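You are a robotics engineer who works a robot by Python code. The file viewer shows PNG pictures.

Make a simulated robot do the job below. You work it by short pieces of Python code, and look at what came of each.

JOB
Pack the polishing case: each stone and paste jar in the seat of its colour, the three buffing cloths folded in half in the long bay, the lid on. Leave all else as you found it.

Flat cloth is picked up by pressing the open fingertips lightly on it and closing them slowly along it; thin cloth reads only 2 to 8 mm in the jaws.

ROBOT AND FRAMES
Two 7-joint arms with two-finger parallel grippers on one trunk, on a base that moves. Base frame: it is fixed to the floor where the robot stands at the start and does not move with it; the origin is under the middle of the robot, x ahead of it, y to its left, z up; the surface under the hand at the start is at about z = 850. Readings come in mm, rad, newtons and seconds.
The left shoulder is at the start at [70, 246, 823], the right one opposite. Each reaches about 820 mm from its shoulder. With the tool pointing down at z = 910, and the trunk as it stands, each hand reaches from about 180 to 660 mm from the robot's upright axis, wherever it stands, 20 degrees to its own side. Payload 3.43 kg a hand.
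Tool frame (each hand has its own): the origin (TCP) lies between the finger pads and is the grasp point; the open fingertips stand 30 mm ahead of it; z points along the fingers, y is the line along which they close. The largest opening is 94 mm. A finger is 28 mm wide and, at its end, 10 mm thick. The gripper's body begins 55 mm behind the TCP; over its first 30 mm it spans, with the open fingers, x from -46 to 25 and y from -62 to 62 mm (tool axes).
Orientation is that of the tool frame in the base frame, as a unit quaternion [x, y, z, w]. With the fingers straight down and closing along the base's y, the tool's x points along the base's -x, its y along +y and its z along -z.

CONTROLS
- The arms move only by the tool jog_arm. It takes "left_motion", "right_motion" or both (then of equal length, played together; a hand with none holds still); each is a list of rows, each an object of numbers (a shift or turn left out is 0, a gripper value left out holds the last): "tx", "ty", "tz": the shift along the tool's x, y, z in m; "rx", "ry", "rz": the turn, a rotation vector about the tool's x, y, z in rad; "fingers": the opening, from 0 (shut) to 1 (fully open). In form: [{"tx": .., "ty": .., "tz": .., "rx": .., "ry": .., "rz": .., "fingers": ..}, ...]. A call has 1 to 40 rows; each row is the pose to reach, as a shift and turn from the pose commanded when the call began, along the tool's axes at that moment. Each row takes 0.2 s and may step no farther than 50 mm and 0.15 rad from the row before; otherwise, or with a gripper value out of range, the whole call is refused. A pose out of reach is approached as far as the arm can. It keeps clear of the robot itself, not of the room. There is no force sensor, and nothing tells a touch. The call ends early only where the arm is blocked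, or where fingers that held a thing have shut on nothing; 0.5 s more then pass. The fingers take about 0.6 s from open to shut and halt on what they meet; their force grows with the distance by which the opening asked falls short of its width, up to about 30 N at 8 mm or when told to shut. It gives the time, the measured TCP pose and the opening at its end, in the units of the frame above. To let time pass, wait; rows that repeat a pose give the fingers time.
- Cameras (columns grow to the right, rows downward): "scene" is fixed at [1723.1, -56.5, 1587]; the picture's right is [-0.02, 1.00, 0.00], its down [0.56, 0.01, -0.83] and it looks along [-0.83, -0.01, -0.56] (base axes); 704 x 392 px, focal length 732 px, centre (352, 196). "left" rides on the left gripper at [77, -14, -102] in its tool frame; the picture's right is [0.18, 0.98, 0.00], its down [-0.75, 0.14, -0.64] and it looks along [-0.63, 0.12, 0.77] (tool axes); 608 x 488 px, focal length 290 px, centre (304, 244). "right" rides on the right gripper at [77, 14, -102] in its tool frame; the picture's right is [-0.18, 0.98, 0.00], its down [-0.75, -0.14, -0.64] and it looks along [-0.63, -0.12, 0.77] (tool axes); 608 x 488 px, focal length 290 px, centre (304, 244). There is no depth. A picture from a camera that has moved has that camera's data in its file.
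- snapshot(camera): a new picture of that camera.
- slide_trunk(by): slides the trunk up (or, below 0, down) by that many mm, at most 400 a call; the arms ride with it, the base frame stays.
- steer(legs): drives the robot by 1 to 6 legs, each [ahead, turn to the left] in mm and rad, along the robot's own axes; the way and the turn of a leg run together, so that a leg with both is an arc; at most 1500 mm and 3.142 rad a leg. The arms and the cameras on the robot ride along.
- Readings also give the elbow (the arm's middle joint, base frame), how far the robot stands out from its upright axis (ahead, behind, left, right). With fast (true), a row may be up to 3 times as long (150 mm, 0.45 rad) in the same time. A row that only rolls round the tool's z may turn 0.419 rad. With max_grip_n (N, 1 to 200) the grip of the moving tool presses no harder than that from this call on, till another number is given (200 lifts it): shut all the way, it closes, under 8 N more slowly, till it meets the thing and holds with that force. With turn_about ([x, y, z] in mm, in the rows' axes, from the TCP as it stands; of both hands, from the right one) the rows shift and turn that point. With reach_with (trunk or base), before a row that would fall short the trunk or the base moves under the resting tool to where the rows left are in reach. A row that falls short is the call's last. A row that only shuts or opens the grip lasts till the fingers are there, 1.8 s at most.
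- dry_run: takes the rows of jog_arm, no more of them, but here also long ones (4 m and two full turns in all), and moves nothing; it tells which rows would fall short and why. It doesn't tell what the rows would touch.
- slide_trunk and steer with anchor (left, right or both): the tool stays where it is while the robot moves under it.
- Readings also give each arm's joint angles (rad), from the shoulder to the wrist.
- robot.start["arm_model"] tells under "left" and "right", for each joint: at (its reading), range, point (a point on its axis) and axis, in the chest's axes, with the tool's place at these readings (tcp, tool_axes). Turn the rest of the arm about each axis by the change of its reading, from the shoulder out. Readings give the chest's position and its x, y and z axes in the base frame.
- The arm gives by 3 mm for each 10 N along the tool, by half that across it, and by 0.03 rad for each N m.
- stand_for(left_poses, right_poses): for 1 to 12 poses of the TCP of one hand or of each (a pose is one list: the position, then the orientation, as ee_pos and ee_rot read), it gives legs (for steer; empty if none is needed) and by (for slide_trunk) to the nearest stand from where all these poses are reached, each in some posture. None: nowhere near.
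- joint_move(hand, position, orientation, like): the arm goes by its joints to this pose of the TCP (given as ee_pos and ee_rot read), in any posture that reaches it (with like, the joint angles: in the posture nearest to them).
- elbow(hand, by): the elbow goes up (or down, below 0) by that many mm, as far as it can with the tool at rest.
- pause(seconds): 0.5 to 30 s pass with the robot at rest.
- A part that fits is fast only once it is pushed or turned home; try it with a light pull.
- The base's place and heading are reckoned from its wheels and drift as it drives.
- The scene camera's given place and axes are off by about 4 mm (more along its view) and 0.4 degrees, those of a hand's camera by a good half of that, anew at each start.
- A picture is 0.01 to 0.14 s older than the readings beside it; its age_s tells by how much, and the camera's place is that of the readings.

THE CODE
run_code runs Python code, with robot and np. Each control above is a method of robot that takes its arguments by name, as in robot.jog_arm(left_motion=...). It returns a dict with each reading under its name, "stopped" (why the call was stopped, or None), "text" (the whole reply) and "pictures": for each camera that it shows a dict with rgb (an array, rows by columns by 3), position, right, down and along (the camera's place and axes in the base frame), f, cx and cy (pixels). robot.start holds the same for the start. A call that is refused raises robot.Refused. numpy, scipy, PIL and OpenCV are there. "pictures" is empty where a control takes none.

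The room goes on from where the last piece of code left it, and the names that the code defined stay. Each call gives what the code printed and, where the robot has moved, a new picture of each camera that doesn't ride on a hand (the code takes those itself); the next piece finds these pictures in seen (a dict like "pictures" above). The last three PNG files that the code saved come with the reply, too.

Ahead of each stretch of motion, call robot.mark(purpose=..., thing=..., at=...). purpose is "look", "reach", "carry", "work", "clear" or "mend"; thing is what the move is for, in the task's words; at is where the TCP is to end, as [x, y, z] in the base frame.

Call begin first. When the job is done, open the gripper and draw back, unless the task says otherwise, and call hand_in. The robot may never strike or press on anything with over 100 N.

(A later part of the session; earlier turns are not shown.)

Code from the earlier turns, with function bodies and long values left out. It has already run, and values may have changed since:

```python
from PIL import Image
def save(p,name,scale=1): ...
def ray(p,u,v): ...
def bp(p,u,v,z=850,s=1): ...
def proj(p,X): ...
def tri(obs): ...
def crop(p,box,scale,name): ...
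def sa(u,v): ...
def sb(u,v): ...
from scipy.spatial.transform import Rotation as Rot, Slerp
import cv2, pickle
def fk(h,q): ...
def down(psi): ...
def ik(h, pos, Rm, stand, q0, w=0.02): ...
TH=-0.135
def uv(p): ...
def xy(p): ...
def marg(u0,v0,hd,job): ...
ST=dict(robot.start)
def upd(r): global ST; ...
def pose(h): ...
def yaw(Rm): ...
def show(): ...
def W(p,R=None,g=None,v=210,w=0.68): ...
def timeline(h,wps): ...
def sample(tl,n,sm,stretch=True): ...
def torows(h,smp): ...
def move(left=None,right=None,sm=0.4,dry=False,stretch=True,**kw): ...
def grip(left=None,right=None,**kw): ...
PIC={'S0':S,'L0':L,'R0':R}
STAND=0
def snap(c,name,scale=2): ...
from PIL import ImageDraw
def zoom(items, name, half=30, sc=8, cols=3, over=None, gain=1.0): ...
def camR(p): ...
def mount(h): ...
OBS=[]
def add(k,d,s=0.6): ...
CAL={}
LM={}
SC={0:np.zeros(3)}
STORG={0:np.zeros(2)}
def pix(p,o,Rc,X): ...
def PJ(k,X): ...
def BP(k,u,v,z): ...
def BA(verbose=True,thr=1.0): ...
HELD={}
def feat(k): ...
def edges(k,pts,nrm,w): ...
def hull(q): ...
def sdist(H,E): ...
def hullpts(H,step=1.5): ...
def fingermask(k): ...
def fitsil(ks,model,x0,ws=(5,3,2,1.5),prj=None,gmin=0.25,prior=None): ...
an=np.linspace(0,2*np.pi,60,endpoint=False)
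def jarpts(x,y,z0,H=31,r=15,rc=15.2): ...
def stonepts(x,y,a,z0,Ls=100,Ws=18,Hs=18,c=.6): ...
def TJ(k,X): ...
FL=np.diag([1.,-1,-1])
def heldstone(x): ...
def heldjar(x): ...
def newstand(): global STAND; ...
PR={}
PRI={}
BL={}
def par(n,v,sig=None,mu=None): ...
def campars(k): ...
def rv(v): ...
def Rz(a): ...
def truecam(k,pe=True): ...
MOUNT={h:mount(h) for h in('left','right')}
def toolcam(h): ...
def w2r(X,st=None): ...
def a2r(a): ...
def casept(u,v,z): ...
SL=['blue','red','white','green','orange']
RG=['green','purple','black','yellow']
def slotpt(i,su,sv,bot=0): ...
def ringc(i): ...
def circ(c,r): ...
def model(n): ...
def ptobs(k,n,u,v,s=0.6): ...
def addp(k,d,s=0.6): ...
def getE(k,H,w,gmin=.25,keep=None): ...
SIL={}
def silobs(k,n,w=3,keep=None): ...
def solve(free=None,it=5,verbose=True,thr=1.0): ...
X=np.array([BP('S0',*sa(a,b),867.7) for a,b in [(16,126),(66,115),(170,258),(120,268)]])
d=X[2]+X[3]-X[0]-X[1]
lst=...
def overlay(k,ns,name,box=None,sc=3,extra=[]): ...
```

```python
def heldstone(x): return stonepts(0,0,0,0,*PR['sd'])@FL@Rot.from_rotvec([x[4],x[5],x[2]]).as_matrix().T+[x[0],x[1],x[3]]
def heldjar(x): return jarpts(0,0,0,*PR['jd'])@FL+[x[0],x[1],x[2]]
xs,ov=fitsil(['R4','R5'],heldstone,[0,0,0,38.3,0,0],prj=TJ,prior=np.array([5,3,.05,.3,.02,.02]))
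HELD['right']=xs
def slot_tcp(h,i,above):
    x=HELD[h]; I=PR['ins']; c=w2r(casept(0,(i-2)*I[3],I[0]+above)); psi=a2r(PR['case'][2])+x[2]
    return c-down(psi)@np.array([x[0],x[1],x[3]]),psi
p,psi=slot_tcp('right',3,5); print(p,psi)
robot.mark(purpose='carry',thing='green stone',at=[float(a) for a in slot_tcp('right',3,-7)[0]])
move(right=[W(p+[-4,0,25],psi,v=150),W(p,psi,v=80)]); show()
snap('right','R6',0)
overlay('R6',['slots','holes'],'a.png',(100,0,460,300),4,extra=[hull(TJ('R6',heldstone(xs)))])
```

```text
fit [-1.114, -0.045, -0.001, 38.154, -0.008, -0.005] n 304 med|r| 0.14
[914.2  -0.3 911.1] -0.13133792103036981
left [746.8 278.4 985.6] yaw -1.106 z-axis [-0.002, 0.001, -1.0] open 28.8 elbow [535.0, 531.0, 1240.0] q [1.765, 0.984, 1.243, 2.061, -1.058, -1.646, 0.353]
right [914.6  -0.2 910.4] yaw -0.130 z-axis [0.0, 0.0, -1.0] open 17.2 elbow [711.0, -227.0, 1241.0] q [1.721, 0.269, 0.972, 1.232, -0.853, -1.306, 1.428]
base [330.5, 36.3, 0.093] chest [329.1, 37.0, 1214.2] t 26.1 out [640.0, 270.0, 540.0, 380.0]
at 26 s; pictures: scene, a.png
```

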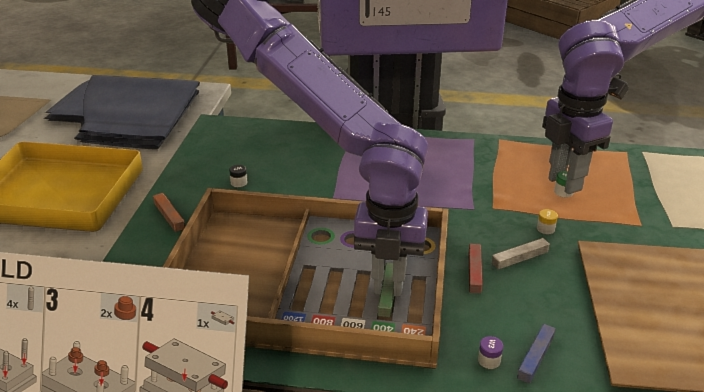

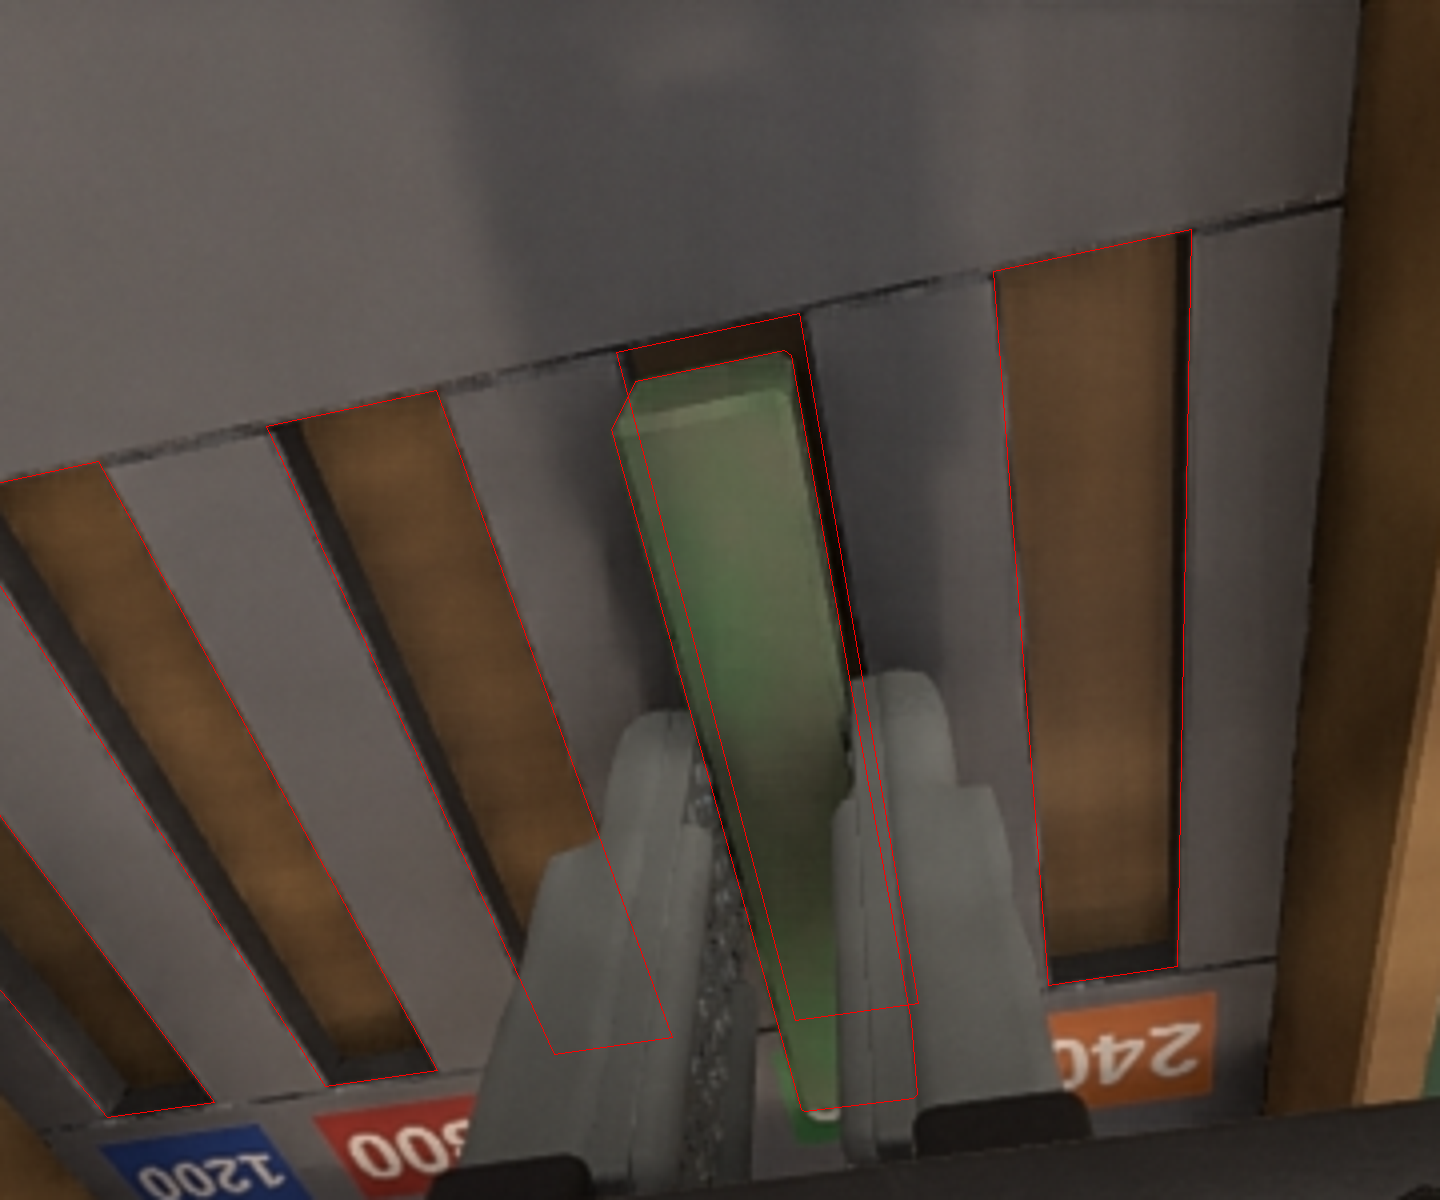

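```python
_model0=model
def model(n):
    t,c=n.split('_')
    if t=='sl':
        i=SL.index(c); return (lambda:np.array([slotpt(i,a,b) for a,b in((1,1),(1,-1),(-1,-1),(-1,1))])),['case','ins']
    return _model0(n)
def heldpts(h): return heldstone(HELD[h]) if len(HELD[h])==6 else heldjar(HELD[h])
def outside(Hs,m=3):
    def kp(E):
        ok=np.ones(len(E),bool)
        for H in Hs: ok&=sdist(H,E)>m
        return ok
    return kp
SEATED=[]
def seatedpts(n):
    t,c=n.split('_'); I=PR['ins']
    if t=='sl': return stonepts(*casept(0,(SL.index(c)-2)*I[3],0)[:2],PR['case'][2],I[0]-I[9],*(PR['sd']+[2,2,0]))
    return jarpts(*ringc(RG.index(c))[:2],I[0]-I[9],31,16,16)
def visible(k,X):
    o,Rc=truecam(k); d=(X-o)@Rc
    if d[:,2].min()<30: return False
    q=PJ(k,X); return ((q[:,0]>0)&(q[:,0]<608)&(q[:,1]>0)&(q[:,1]<330)).any()
def regcase(k,ns,ws=(2,1.2),free=None,verbose=False):
    h=PIC[k]['cam']
    for w in ws:
        occ=[hull(TJ(k,heldpts(h)))] if HELD.get(h) is not None else []
        occ+=[hull(PJ(k,seatedpts(n))) for n in SEATED if visible(k,seatedpts(n))]
        for n in ns:
            if visible(k,model(n)[0]()): silobs(k,n,w,keep=outside(occ))
        solve(free=free,it=2,verbose=verbose if w==ws[-1] else False)
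def heldworld(k,X):
    h=PIC[k]['cam']; o,Rc=truecam(k); t,Rm=toolcam(h); return ((X-t)@Rm)@Rc.T+o
def incase(X): c=PR['case']; return (np.array(X)-[c[0],c[1],0])@Rz(c[2])
def stone_err(k,i):
    x=HELD[PIC[k]['cam']]; E=np.array([[-50,0,0],[0,0,0],[50,0,0.]])@Rot.from_rotvec([x[4],x[5],x[2]]).as_matrix().T+[x[0],x[1],x[3]]
    Q=incase(heldworld(k,E))-[0,(i-2)*PR['ins'][3],PR['ins'][0]]
    if Q[0,0]>Q[2,0]: Q=Q[::-1]
    da=np.arctan2(Q[2,1]-Q[0,1],Q[2,0]-Q[0,0]); print('stone offset (u,v,above)',np.round(Q[1],2).tolist(),'angle',round(da,4),'end heights',Q[[0,2],2]); return Q[1],da
regcase('R6',['sl_blue','sl_red','sl_white','sl_green','sl_orange'],verbose=['cal_right','zt','case','ins','sc_1','sd'])
HELD['right'],_=fitsil(['R4','R5','R6'],heldstone,[0,0,0,888.1-PR['zt'][0],0,0],prj=TJ,prior=np.array([5,3,.05,.3,.02,.02]))
e,da=stone_err('R6',3); print(PR['pe_R6'])
```

```text
cost 188.4
cal_right [2.55, -0.5068, 0.5856, -0.0006, 0.0052, 0.0036] sd [0.23, 0.33, 0.63]
zt [849.75] sd [0.61]
sd [99.42, 17.8, 17.49] sd [0.27, 0.11, 0.19]
case [909.88, -47.54, -0.1382] sd [0.88, 0.69, 0.0017]
ins [867.79, 102.46, 20.5, 41.92, -126.28, 54.19, -81.69, 22.46, 16.5, 7.81] sd [0.65, 0.3, 0.079]
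sc_1 [0.5921, -1.1287, -0.008] sd [0.88, 1.1, 0.0017]
big [(('S0', 'st_blue'), 0.6)]
fit [-1.763, -0.22, -0.0, 39.903, 0.007, -0.045] n 455 med|r| 0.22
stone offset (u,v,above) [1.67, -0.44, 2.86] angle -0.0013 end heights [0.5 5.2]
[ 0.  -0.2  0.1  0.  -0.  -0. ]
at 26 s; pictures: none, as the robot has not moved
```

```python
for ks in(['R3'],['R4'],['R5'],['R2'],['R3','R4','R5']):
    HELD['right'],_=fitsil(ks,heldstone,[-1,0,0,888.1-PR['zt'][0],0,0],ws=(2,1.5,1.2),prj=TJ,prior=np.array([5,3,.05,.1,.005,.005]))
    e,da=stone_err('R6',3)
```

```text
fit [-1.136, -0.105, 0.0, 38.345, -0.014, -0.0] n 156 med|r| 0.05
stone offset (u,v,above) [1.04, -0.33, 4.41] angle -0.002 end heights [4.3 4.5]
fit [-1.163, -0.295, 0.005, 38.353, 0.032, -0.013] n 155 med|r| 0.1
stone offset (u,v,above) [1.07, -0.52, 4.4] angle -0.0066 end heights [3.6 5.2]
fit [-1.131, -0.186, 0.002, 38.345, -0.011, 0.0] n 154 med|r| 0.06
stone offset (u,v,above) [1.04, -0.41, 4.41] angle -0.0034 end heights [4.3 4.5]
fit [-1.148, 0.11, -0.004, 38.341, -0.03, -0.0] n 156 med|r| 0.05
stone offset (u,v,above) [1.06, -0.11, 4.42] angle 0.0027 end heights [4.3 4.5]
fit [-1.112, -0.088, 0.0, 38.344, -0.014, -0.0] n 442 med|r| 0.05
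stone offset (u,v,above) [1.02, -0.31, 4.41] angle -0.0019 end heights [4.3 4.5]
at 26 s; pictures: none, as the robot has not moved
```

```python
def seat(h,e,da=0,clear=0.8):
    p,Rm=pose(h); d=Rz(a2r(PR['case'][2]))@np.array([-e[0],-e[1],0]); dz=e[2]+PR['ins'][9]-clear; R1=Rz(-da)@down(yaw(Rm))
    wp=[W(p+d-[0,0,min(1.5,e[2]*.3)],R1),W(p+d-[0,0,dz],R1,v=35)]; wp[0]['dt']=0.3
    tgt=wp[-1]['p']; move(**{h:wp},sm=0.2); print('target',tgt,'got',pose(h)[0],'open',ST[h+'_opening'])
seat('right',e,da)
snap('right','R7',0)
overlay('R7',['slots'],'a.png',(160,0,420,300),4,extra=[hull(TJ('R7',heldpts('right')))])
e,da=stone_err('R7',3)
```

```text
target [913.6   0.2 899. ] got [914.2   0.3 899.2] open 17.2
stone offset (u,v,above) [0.41, 0.08, -6.77] angle 0.0031 end heights [-6.8 -6.8]
at 27 s; pictures: scene, a.png
```

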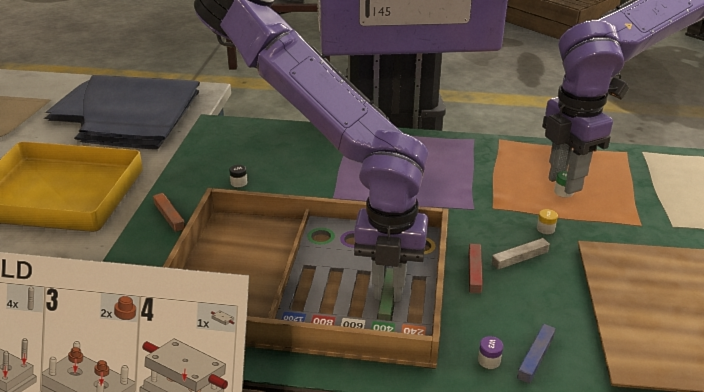

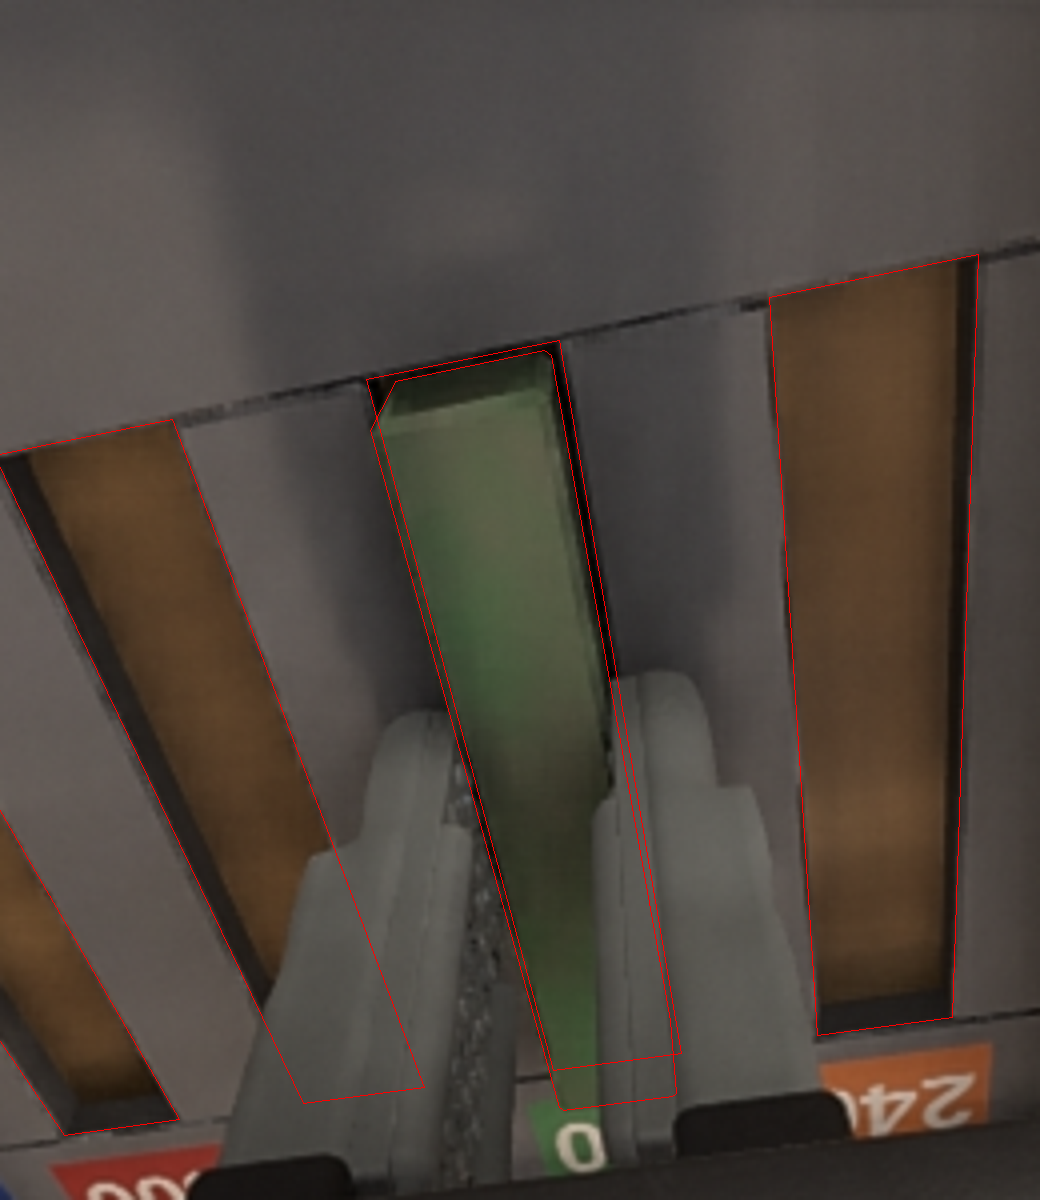

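```python
def TBP(k,u,v,x):
    p=PIC[k];o,Rc=toolcam(p['cam']); d=Rc@np.array([(u-p['cx'])/p['f'],(v-p['cy'])/p['f'],1]); return o+d*(x-o[0])/d[0]
for u,v in [(938,672),(950,785),(993,787),(1010,860),(1050,1015),(1085,1100),(860,680),(850,800),(836,820)]:
    print((u,v),TBP('R6',100+u/4,v/4,13.5))
print('wall base',[incase(BP('R6',100+u/4,v/4,867.8)) for u,v in[(1343,200),(1277,958),(1268,1110)]])
print('divider base',[incase(BP('R5',30+u/3,v/3,867.8)) for u,v in[(163,330),(283,512)]])
def TRI(obs):
    A=np.zeros((3,3));b=np.zeros(3);Rr=[]
    for k,u,v in obs:
        p=PIC[k];o,Rc=truecam(k); d=Rc@np.array([(u-p['cx'])/p['f'],(v-p['cy'])/p['f'],1]);d/=np.linalg.norm(d);M=np.eye(3)-np.outer(d,d);A+=M;b+=M@o;Rr.append((o,d))
    X=np.linalg.solve(A,b); return X,[round(float(np.linalg.norm(np.cross(X-o,d))),1) for o,d in Rr]
X,e=TRI([('R4',588,285.3),('S0',448.8,208.7),('L1',578,285)]);print('rim corner',incase(X),e)
zr=X[2]
for n,(a,b) in dict(c1=(290,90),c2=(1493,197),c3=(1447,858),i1=(308,106),i2=(1463,211),i3=(1412,829)).items(): print(n,incase(BP('S0',*sa(a,b),zr)))
print('R5 rim',[incase(BP('R5',30+u/3,v/3,zr)) for u,v in[(1248,0),(1305,0),(1160,835),(1192,835)]])
for z in(880,885,890,895):print('div',z,incase(BP('S0',*sa(781,194),z)),incase(BP('S0',*sa(797,196),z)),incase(BP('R5',30+0/3,75/3,z)),incase(BP('R5',30+0/3,150/3,z)))
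print('lid',incase(PR['lm_lid1']),incase(PR['lm_lid4']))
zoom([('R1',385,215),('R0',440,215),('L2',395,235)],'a.png',half=60,sc=4)
```

```text
(938, 672) [13.5 19.9 27.9]
(950, 785) [13.5 18.9  2.1]
(993, 787) [13.5 23.1  0.4]
(1010, 860) [ 13.5  23.  -12.6]
(1050, 1015) [ 13.5  23.3 -34.1]
(1085, 1100) [ 13.5  24.3 -43.4]
(860, 680) [13.5 10.5 29.4]
(850, 800) [13.5  8.5  2.3]
(836, 820) [13.5  7.  -1.1]
wall base [array([-50.8, 109.5, 867.8]), array([ 52.5, 109.6, 867.8]), array([ 88.4, 110.3, 867.8])]
divider base [array([ -96. , -110.1,  867.8]), array([ -51. , -108.7,  867.8])]
rim corner [-187.   118.5  900.9] [0.4, 0.7, 0.8]
c1 [-186.6 -286.4  900.9]
c2 [-185.3  118.9  900.9]
c3 [114.8 119.5 900.9]
i1 [-178.1 -277.3  900.9]
i2 [-175.9  109.6  900.9]
i3 [105.7 110.  900.9]
R5 rim [array([-113.9,  110. ,  900.9]), array([-112.3,  118.7,  900.9]), array([ 76.2, 109.5, 900.9]), array([ 77.9, 118.7, 900.9])]
div 880 [-181.  -116.5  880. ] [-180.6 -111.   880. ] [-141.6 -101.4  880. ] [-131.8 -110.1  880. ]
div 885 [-174.  -114.9  885. ] [-173.6 -109.4  885. ] [-141.2  -97.7  885. ] [-131.6 -106.2  885. ]
div 890 [-167.  -113.3  890. ] [-166.7 -107.8  890. ] [-140.8  -94.   890. ] [-131.5 -102.3  890. ]
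div 895 [-160.  -111.7  895. ] [-159.7 -106.3  895. ] [-140.4  -90.3  895. ] [-131.3  -98.3  895. ]
lid [-185.3  330.8  861.1] [115.9 341.9 861.4]
at 27 s; pictures: a.png
```

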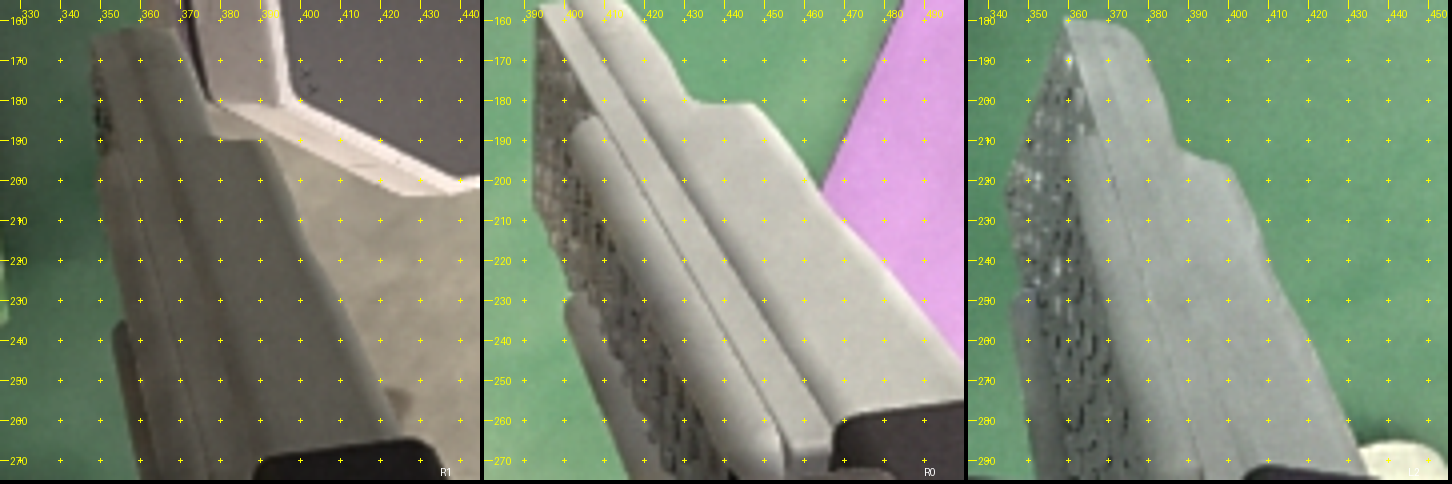

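```python
robot.mark(purpose='clear',thing='green stone',at=[914,0,950])
grip(right=27); HELD['right']=None; SEATED.append('sl_green')
HELD['left'],_=fitsil(['L4','L5'],heldjar,[0,0,895.4-PR['zt'][0]],ws=(2,1.5,1.2),prj=TJ,prior=np.array([5,3,.1]))
def jar_tcp(h,i,above,psi):
    x=HELD[h]; return w2r(ringc(i)+[0,0,above])-down(psi)@np.array(x)
def stone_tcp(c,z): s=PR['st_'+c]; return w2r([s[0],s[1],z]),a2r(s[2])
po,ao=stone_tcp('orange',930)
psl=a2r(PR['case'][2])-np.pi/2
pj=jar_tcp('left',0,6,psl); print(po,ao,pj,psl)
p0=pose('right')[0]
wr=[W(p0+[-2,0,55],None,27,v=150),W([850,-130,965],0.1,36),W(po+[5,15,25],ao,42),W(po,ao,42,v=100)]
wl=[W([750,260,985],-1.15,v=30),W(pj+[0,20,50],psl),W(pj,psl,v=90)]
robot.mark(purpose='carry',thing='green paste jar',at=[float(a) for a in pj])
move(left=wl,right=wr,dry=True)
```

```text
fit [-0.175, 0.105, 45.635] n 156 med|r| 0.05
[ 699.2 -371.2  930. ] 0.5898331523197831 [ 774.  -106.2  919.4] -1.7010383463635832
DRY 17 every row is in reach
at 28 s; pictures: scene
```

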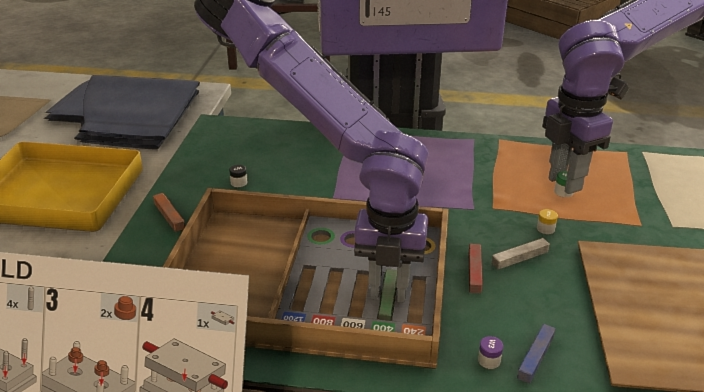

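```python
move(left=wl,right=wr); show()
snap('left','L6',0);snap('right','R8',0)
overlay('L6',['slots','holes'],'a.png',(60,0,608,330),3,extra=[hull(TJ('L6',heldpts('left')))])
overlay('R8',['st_orange'],'b.png',None,2)
```

```text
left [ 774.3 -106.5  920.1] yaw -1.698 z-axis [0.003, -0.0, -1.0] open 28.8 elbow [650.0, 197.0, 1184.0] q [1.492, -0.314, 1.33, 1.051, -1.052, -1.604, 0.054]
right [ 697.4 -371.   929. ] yaw 0.584 z-axis [0.0, 0.0, -1.0] open 40.1 elbow [382.0, -482.0, 1146.0] q [2.129, 1.965, 0.822, 2.208, -1.292, -1.834, 0.419]
base [330.5, 36.3, 0.093] chest [328.9, 36.5, 1211.4] t 31.7 out [480.0, 270.0, 320.0, 590.0]
at 32 s; pictures: scene, a.png, b.png
```

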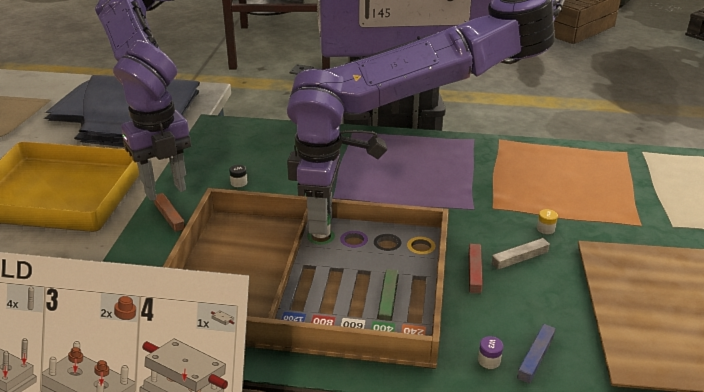

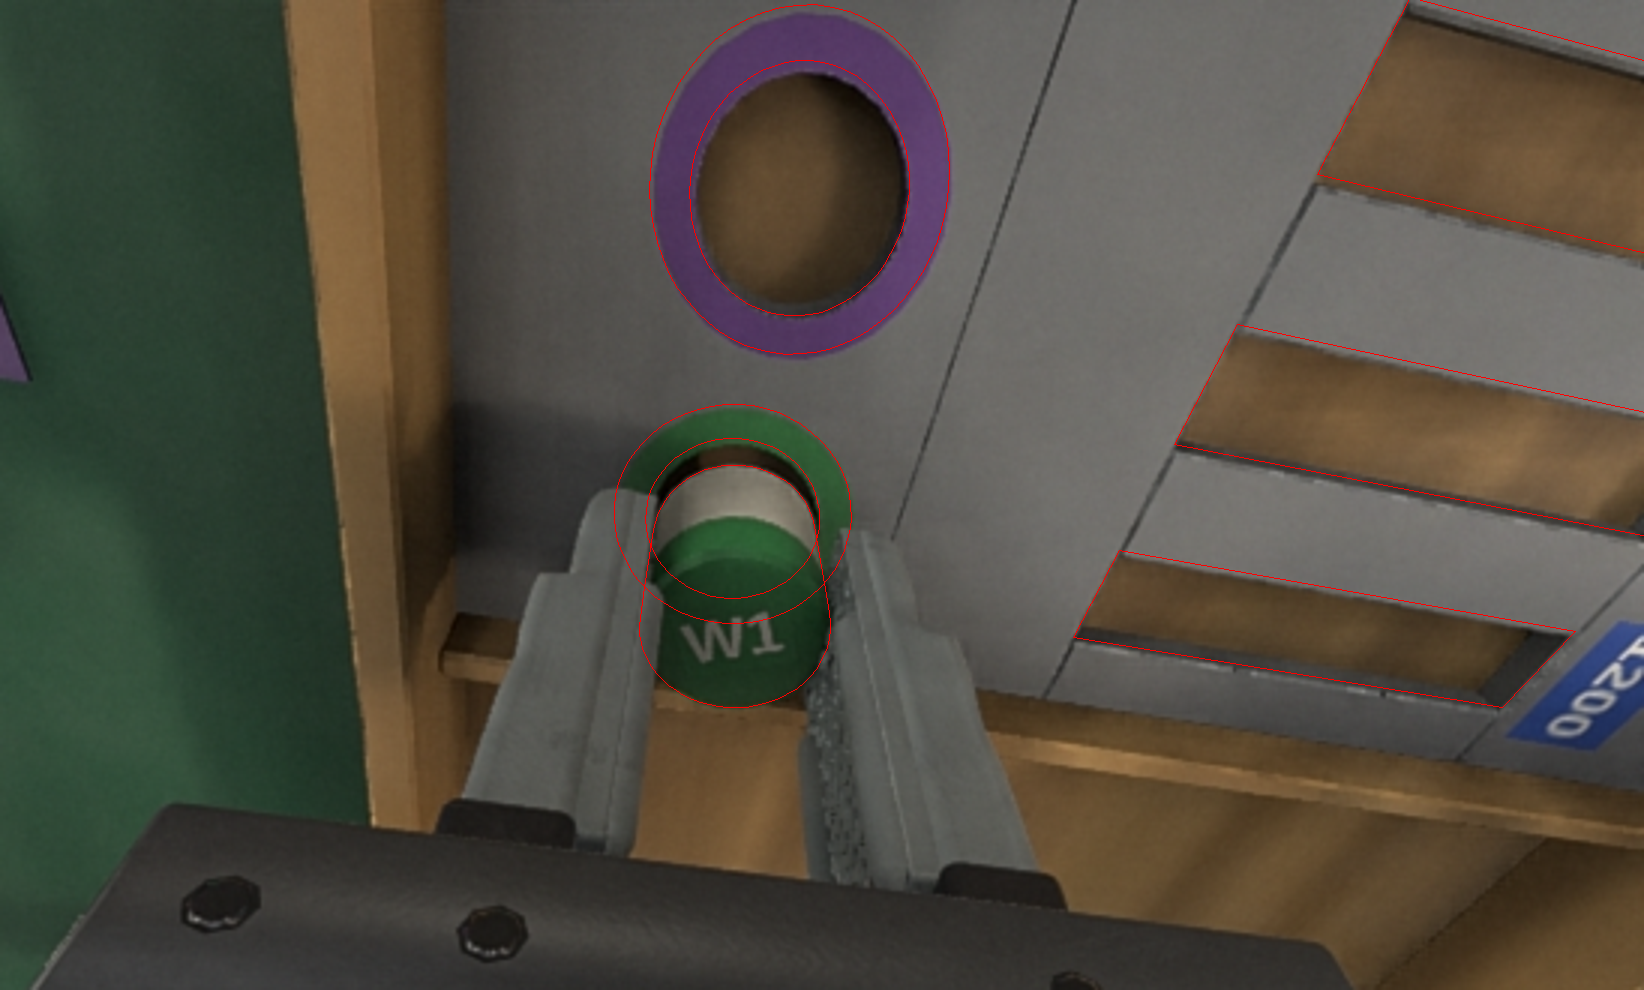

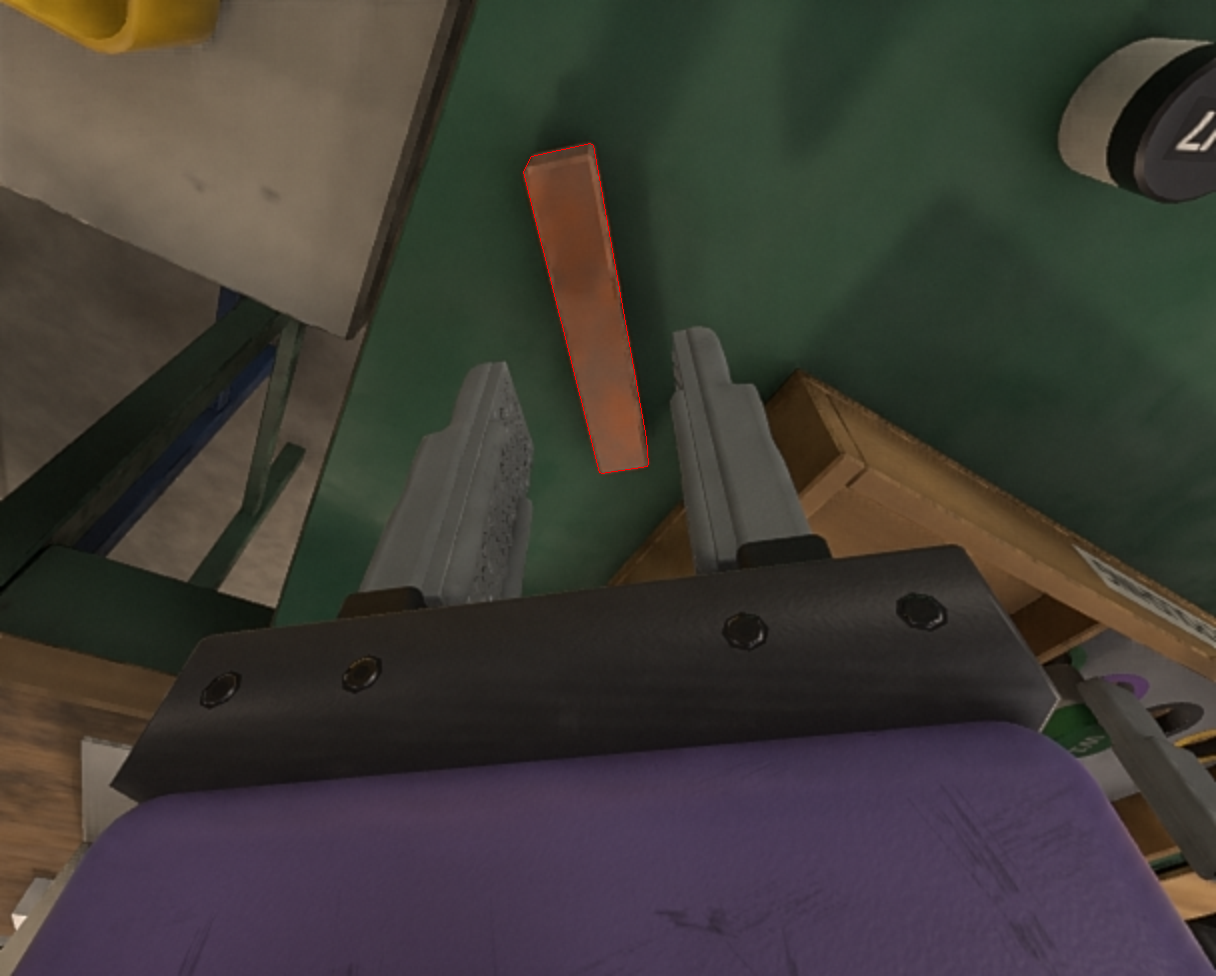

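```python
_model1=model
def model(n):
    t,c=n.split('_')
    if t=='ho': return (lambda:circ(ringc(RG.index(c)),PR['ins'][8])),['case','ins']
    return _model1(n)
silobs('R8','st_orange',2); silobs('R8','jr_black',3)
regcase('L6',['rg_purple','rg_green','sl_blue','sl_red','sl_white'],ws=(4,2,1.5))
regcase('L6',['ho_purple','ho_green'],ws=(2,1.5),verbose=['cal_left','cal_right','zt','case','ins','sc_1','st_orange','jd','sd'])
def jar_err(k,i):
    Q=incase(heldworld(k,np.array(HELD[PIC[k]['cam']])))-incase(ringc(i)); print('jar offset (u,v,above)',np.round(Q,2).tolist()); return Q
ej=jar_err('L6',0); print(PR['pe_L6'],PR['pe_R8'])
def local(k,X):  # world point -> robot's told frame, with this picture's pose error taken out
    return w2r(X)-PR['pe_'+k][:3]-np.cross(PR['pe_'+k][3:],w2r(X)-PIC[k]['position'])
s=PR['st_orange']; po=local('R8',[s[0],s[1],PR['zt'][0]+39]); ao=a2r(s[2]); print(po,ao)
overlay('L6',['slots','holes'],'a.png',(200,0,460,260),4,extra=[hull(TJ('L6',heldpts('left')))])
```

```text
cost 237.1
cal_left [-0.5631, 0.2253, 3.18, 0.0024, 0.0002, 0.0036] sd [0.25, 0.37, 0.6]
cal_right [2.57, -0.6549, 0.6366, -0.0015, 0.0049, 0.0034] sd [0.22, 0.31, 0.58]
zt [849.82] sd [0.56]
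sd [99.4, 17.86, 17.44] sd [0.24, 0.093, 0.18]
jd [31.05, 15.0, 15.06] sd [0.15, 0.064, 0.055]
case [910.25, -47.45, -0.1378] sd [0.63, 0.66, 0.0016]
ins [867.84, 102.75, 20.67, 41.98, -126.19, 54.19, -81.64, 22.45, 16.0, 7.93] sd [0.59, 0.25, 0.062]
sc_1 [0.8217, -1.1616, -0.0073] sd [0.59, 0.71, 0.0013]
st_orange [696.94, -375.48, 0.5811] sd [0.6, 0.52, 0.0033]
big [(('S0', 'st_blue'), 0.6)]
jar offset (u,v,above) [-0.08, 0.34, 6.86]
[-0.2  0.4  0.2  0.   0.   0. ] [ 0.1 -0.1 -0.7 -0.  -0.   0. ]
[ 698.9 -371.5  889.5] 0.5883350151528766
at 32 s; pictures: a.png
```

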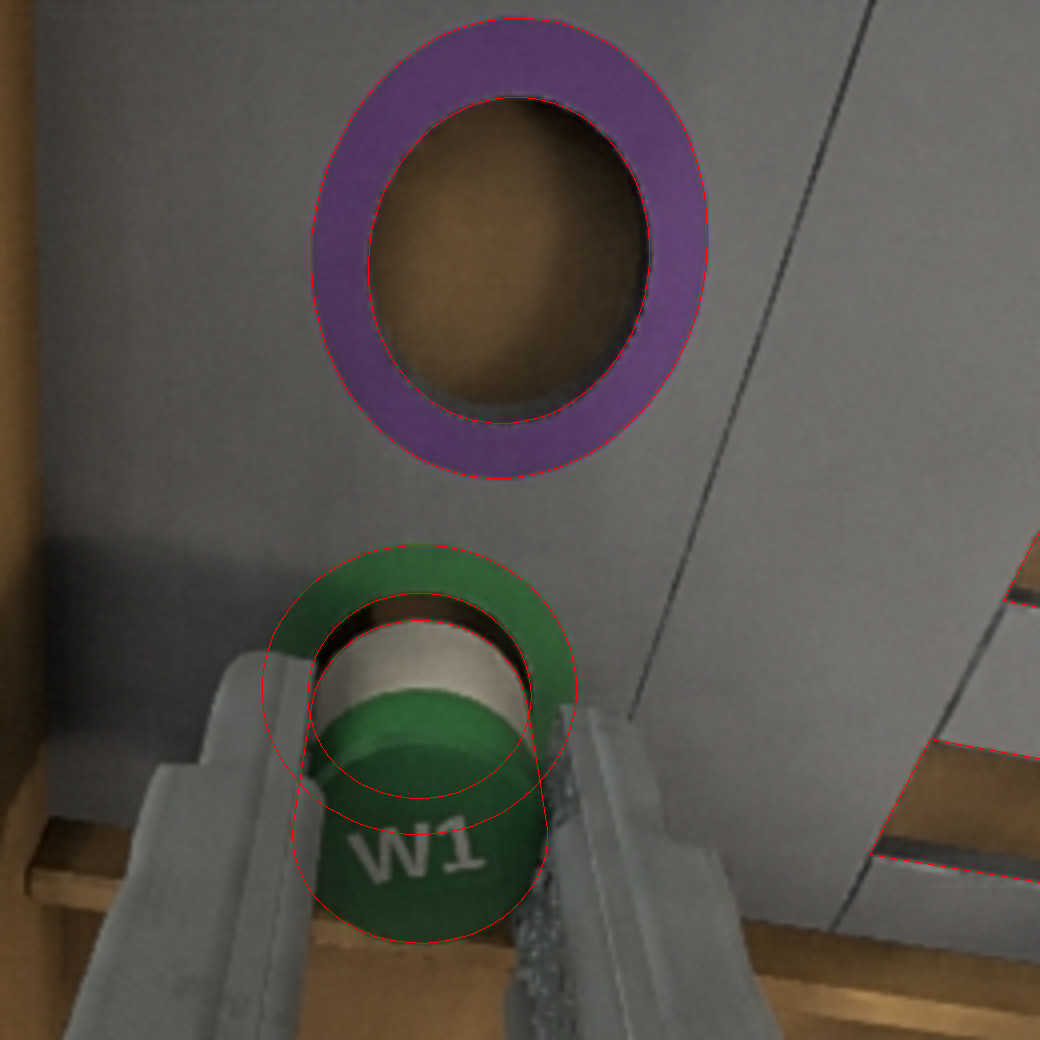

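```python
robot.mark(purpose='carry',thing='green paste jar',at=[774.3,-106.8,906])
seat('left',ej,0,0.5)
snap('left','L7',0); jar_err('L7',0)
robot.mark(purpose='reach',thing='orange stone',at=[float(a) for a in po])
move(right=[W(po,ao,32,v=90)]); grip(right=0,max_grip_n=25); show()
snap('right','R9',0)
overlay('L7',['holes'],'a.png',(200,0,460,260),4,extra=[hull(TJ('L7',heldpts('left')))])
```

```text
target [ 774.3 -106.8  905.8] got [ 774.7 -106.6  905.6] open 28.8
jar offset (u,v,above) [0.66, -0.19, -7.67]
left [ 774.8 -107.   905.3] yaw -1.698 z-axis [0.003, -0.0, -1.0] open 28.8 elbow [648.0, 194.0, 1176.0] q [1.468, -0.326, 1.307, 1.023, -1.07, -1.576, 0.031]
right [ 699.1 -371.1  889.4] yaw 0.593 z-axis [-0.002, 0.001, -1.0] open 17.2 elbow [391.0, -484.0, 1149.0] q [2.131, 1.923, 0.696, 2.152, -1.412, -1.672, 0.349]
base [330.5, 36.3, 0.093] chest [329.0, 36.5, 1211.4] t 35.4 out [480.0, 270.0, 320.0, 600.0]
at 35 s; pictures: scene, a.png
```

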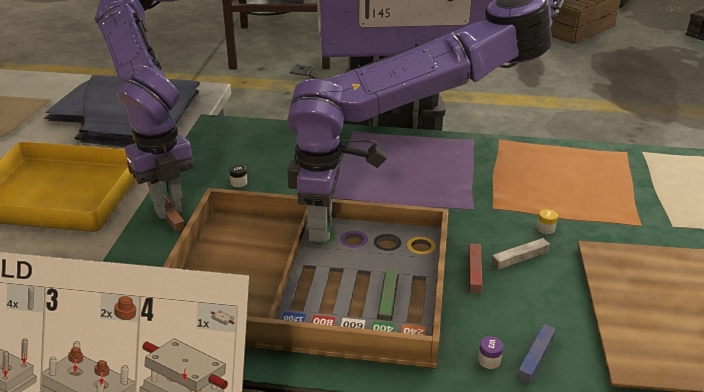

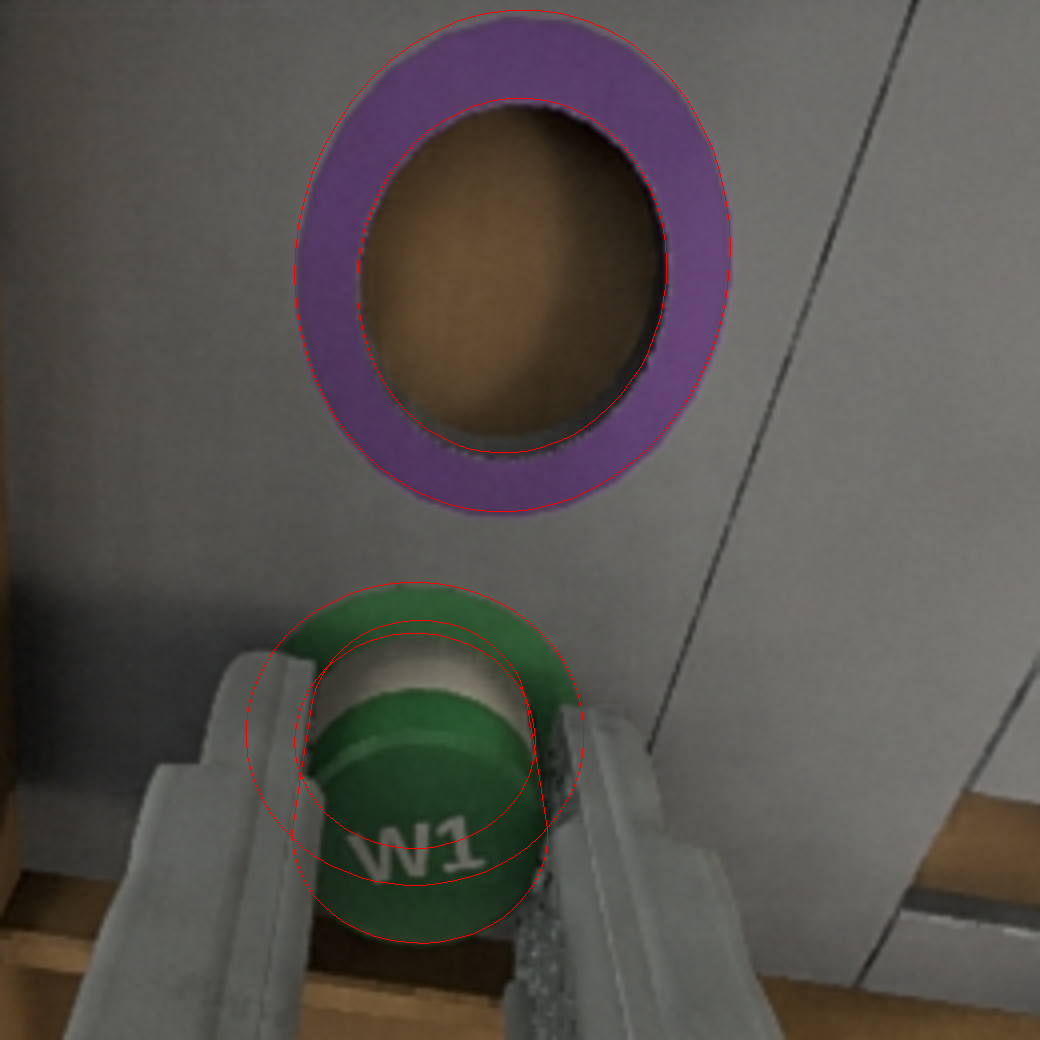

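```python
def fitheld_stone(h,ks,zb):
    HELD[h],ov=fitsil(ks,heldstone,[0,0,0,zb,0,0],ws=(4,2,1.5,1.2),prj=TJ,prior=np.array([5,1,.01,.1,.003,.003])); return ov
def fitheld_jar(h,ks,zb):
    HELD[h],ov=fitsil(ks,heldjar,[0,0,zb],ws=(3,2,1.5,1.2),prj=TJ,prior=np.array([5,3,.1])); return ov
fitheld_stone('right',['R9'],pose('right')[0][2]+PR['pe_R8'][2]*.5-PR['zt'][0])
robot.mark(purpose='clear',thing='green paste jar',at=[775,-107,960])
grip(left=40); HELD['left']=None; SEATED.append('rg_green')
p,psi=slot_tcp('right',4,5)
py=w2r([*PR['jr_yellow'],930])
pl=pose('left')[0]; pr=pose('right')[0]
wl=[W(pl+[0,2,55],None,40,v=150),W(py+[5,-25,25],psl,44),W(py,psl,44,v=100)]
wr=[W(pr+[3,0,72],None,v=110),W([850,-200,965],0.15,v=190),W(p+[-3,-8,40],psi,v=190),W(p,psi,v=80)]
robot.mark(purpose='carry',thing='orange stone',at=[float(a) for a in p])
move(left=wl,right=wr,dry=True)
move(left=wl,right=wr); show()
snap('left','L8',0);snap('right','R10',0)
regcase('R10',['sl_blue','sl_red','sl_white','sl_orange'],ws=(3,1.5,1.2),verbose=['case'])
e,da=stone_err('R10',4)
silobs('L8','jr_yellow',3);solve(it=2,verbose=False);silobs('L8','jr_yellow',1.5);solve(it=2,verbose=['jr_yellow'])
overlay('L8',['jr_yellow','st_white'],'a.png',None,2)
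overlay('R10',['slots'],'b.png',(100,0,460,300),4,extra=[hull(TJ('R10',heldpts('right')))])
```

```text
fit [-0.535, -0.001, -0.001, 39.241, -0.024, 0.0] n 158 med|r| 0.04
DRY 21 every row is in reach
left [723.4 269.3 930.6] yaw -1.698 z-axis [-0.003, 0.003, -1.0] open 42.6 elbow [534.0, 532.0, 1208.0] q [1.587, 0.995, 1.271, 2.112, -1.246, -1.58, -0.192]
right [921.   40.7 913.2] yaw -0.130 z-axis [-0.0, -0.002, -1.0] open 17.2 elbow [712.0, -186.0, 1235.0] q [1.703, 0.126, 0.962, 1.084, -0.766, -1.333, 1.421]
base [330.5, 36.3, 0.093] chest [329.0, 36.7, 1213.4] t 40.8 out [650.0, 270.0, 540.0, 340.0]
cost 258.1
case [910.25, -47.45, -0.1375] sd [0.62, 0.66, 0.0016]
big [(('S0', 'st_blue'), 0.6)]
stone offset (u,v,above) [1.69, -1.13, 5.99] angle -0.0038 end heights [6. 6.]
cost 261.9
jr_yellow [725.09, 264.82] sd [0.69, 0.53]
big [(('S0', 'st_blue'), 0.6)]
at 41 s; pictures: scene, a.png, b.png
```

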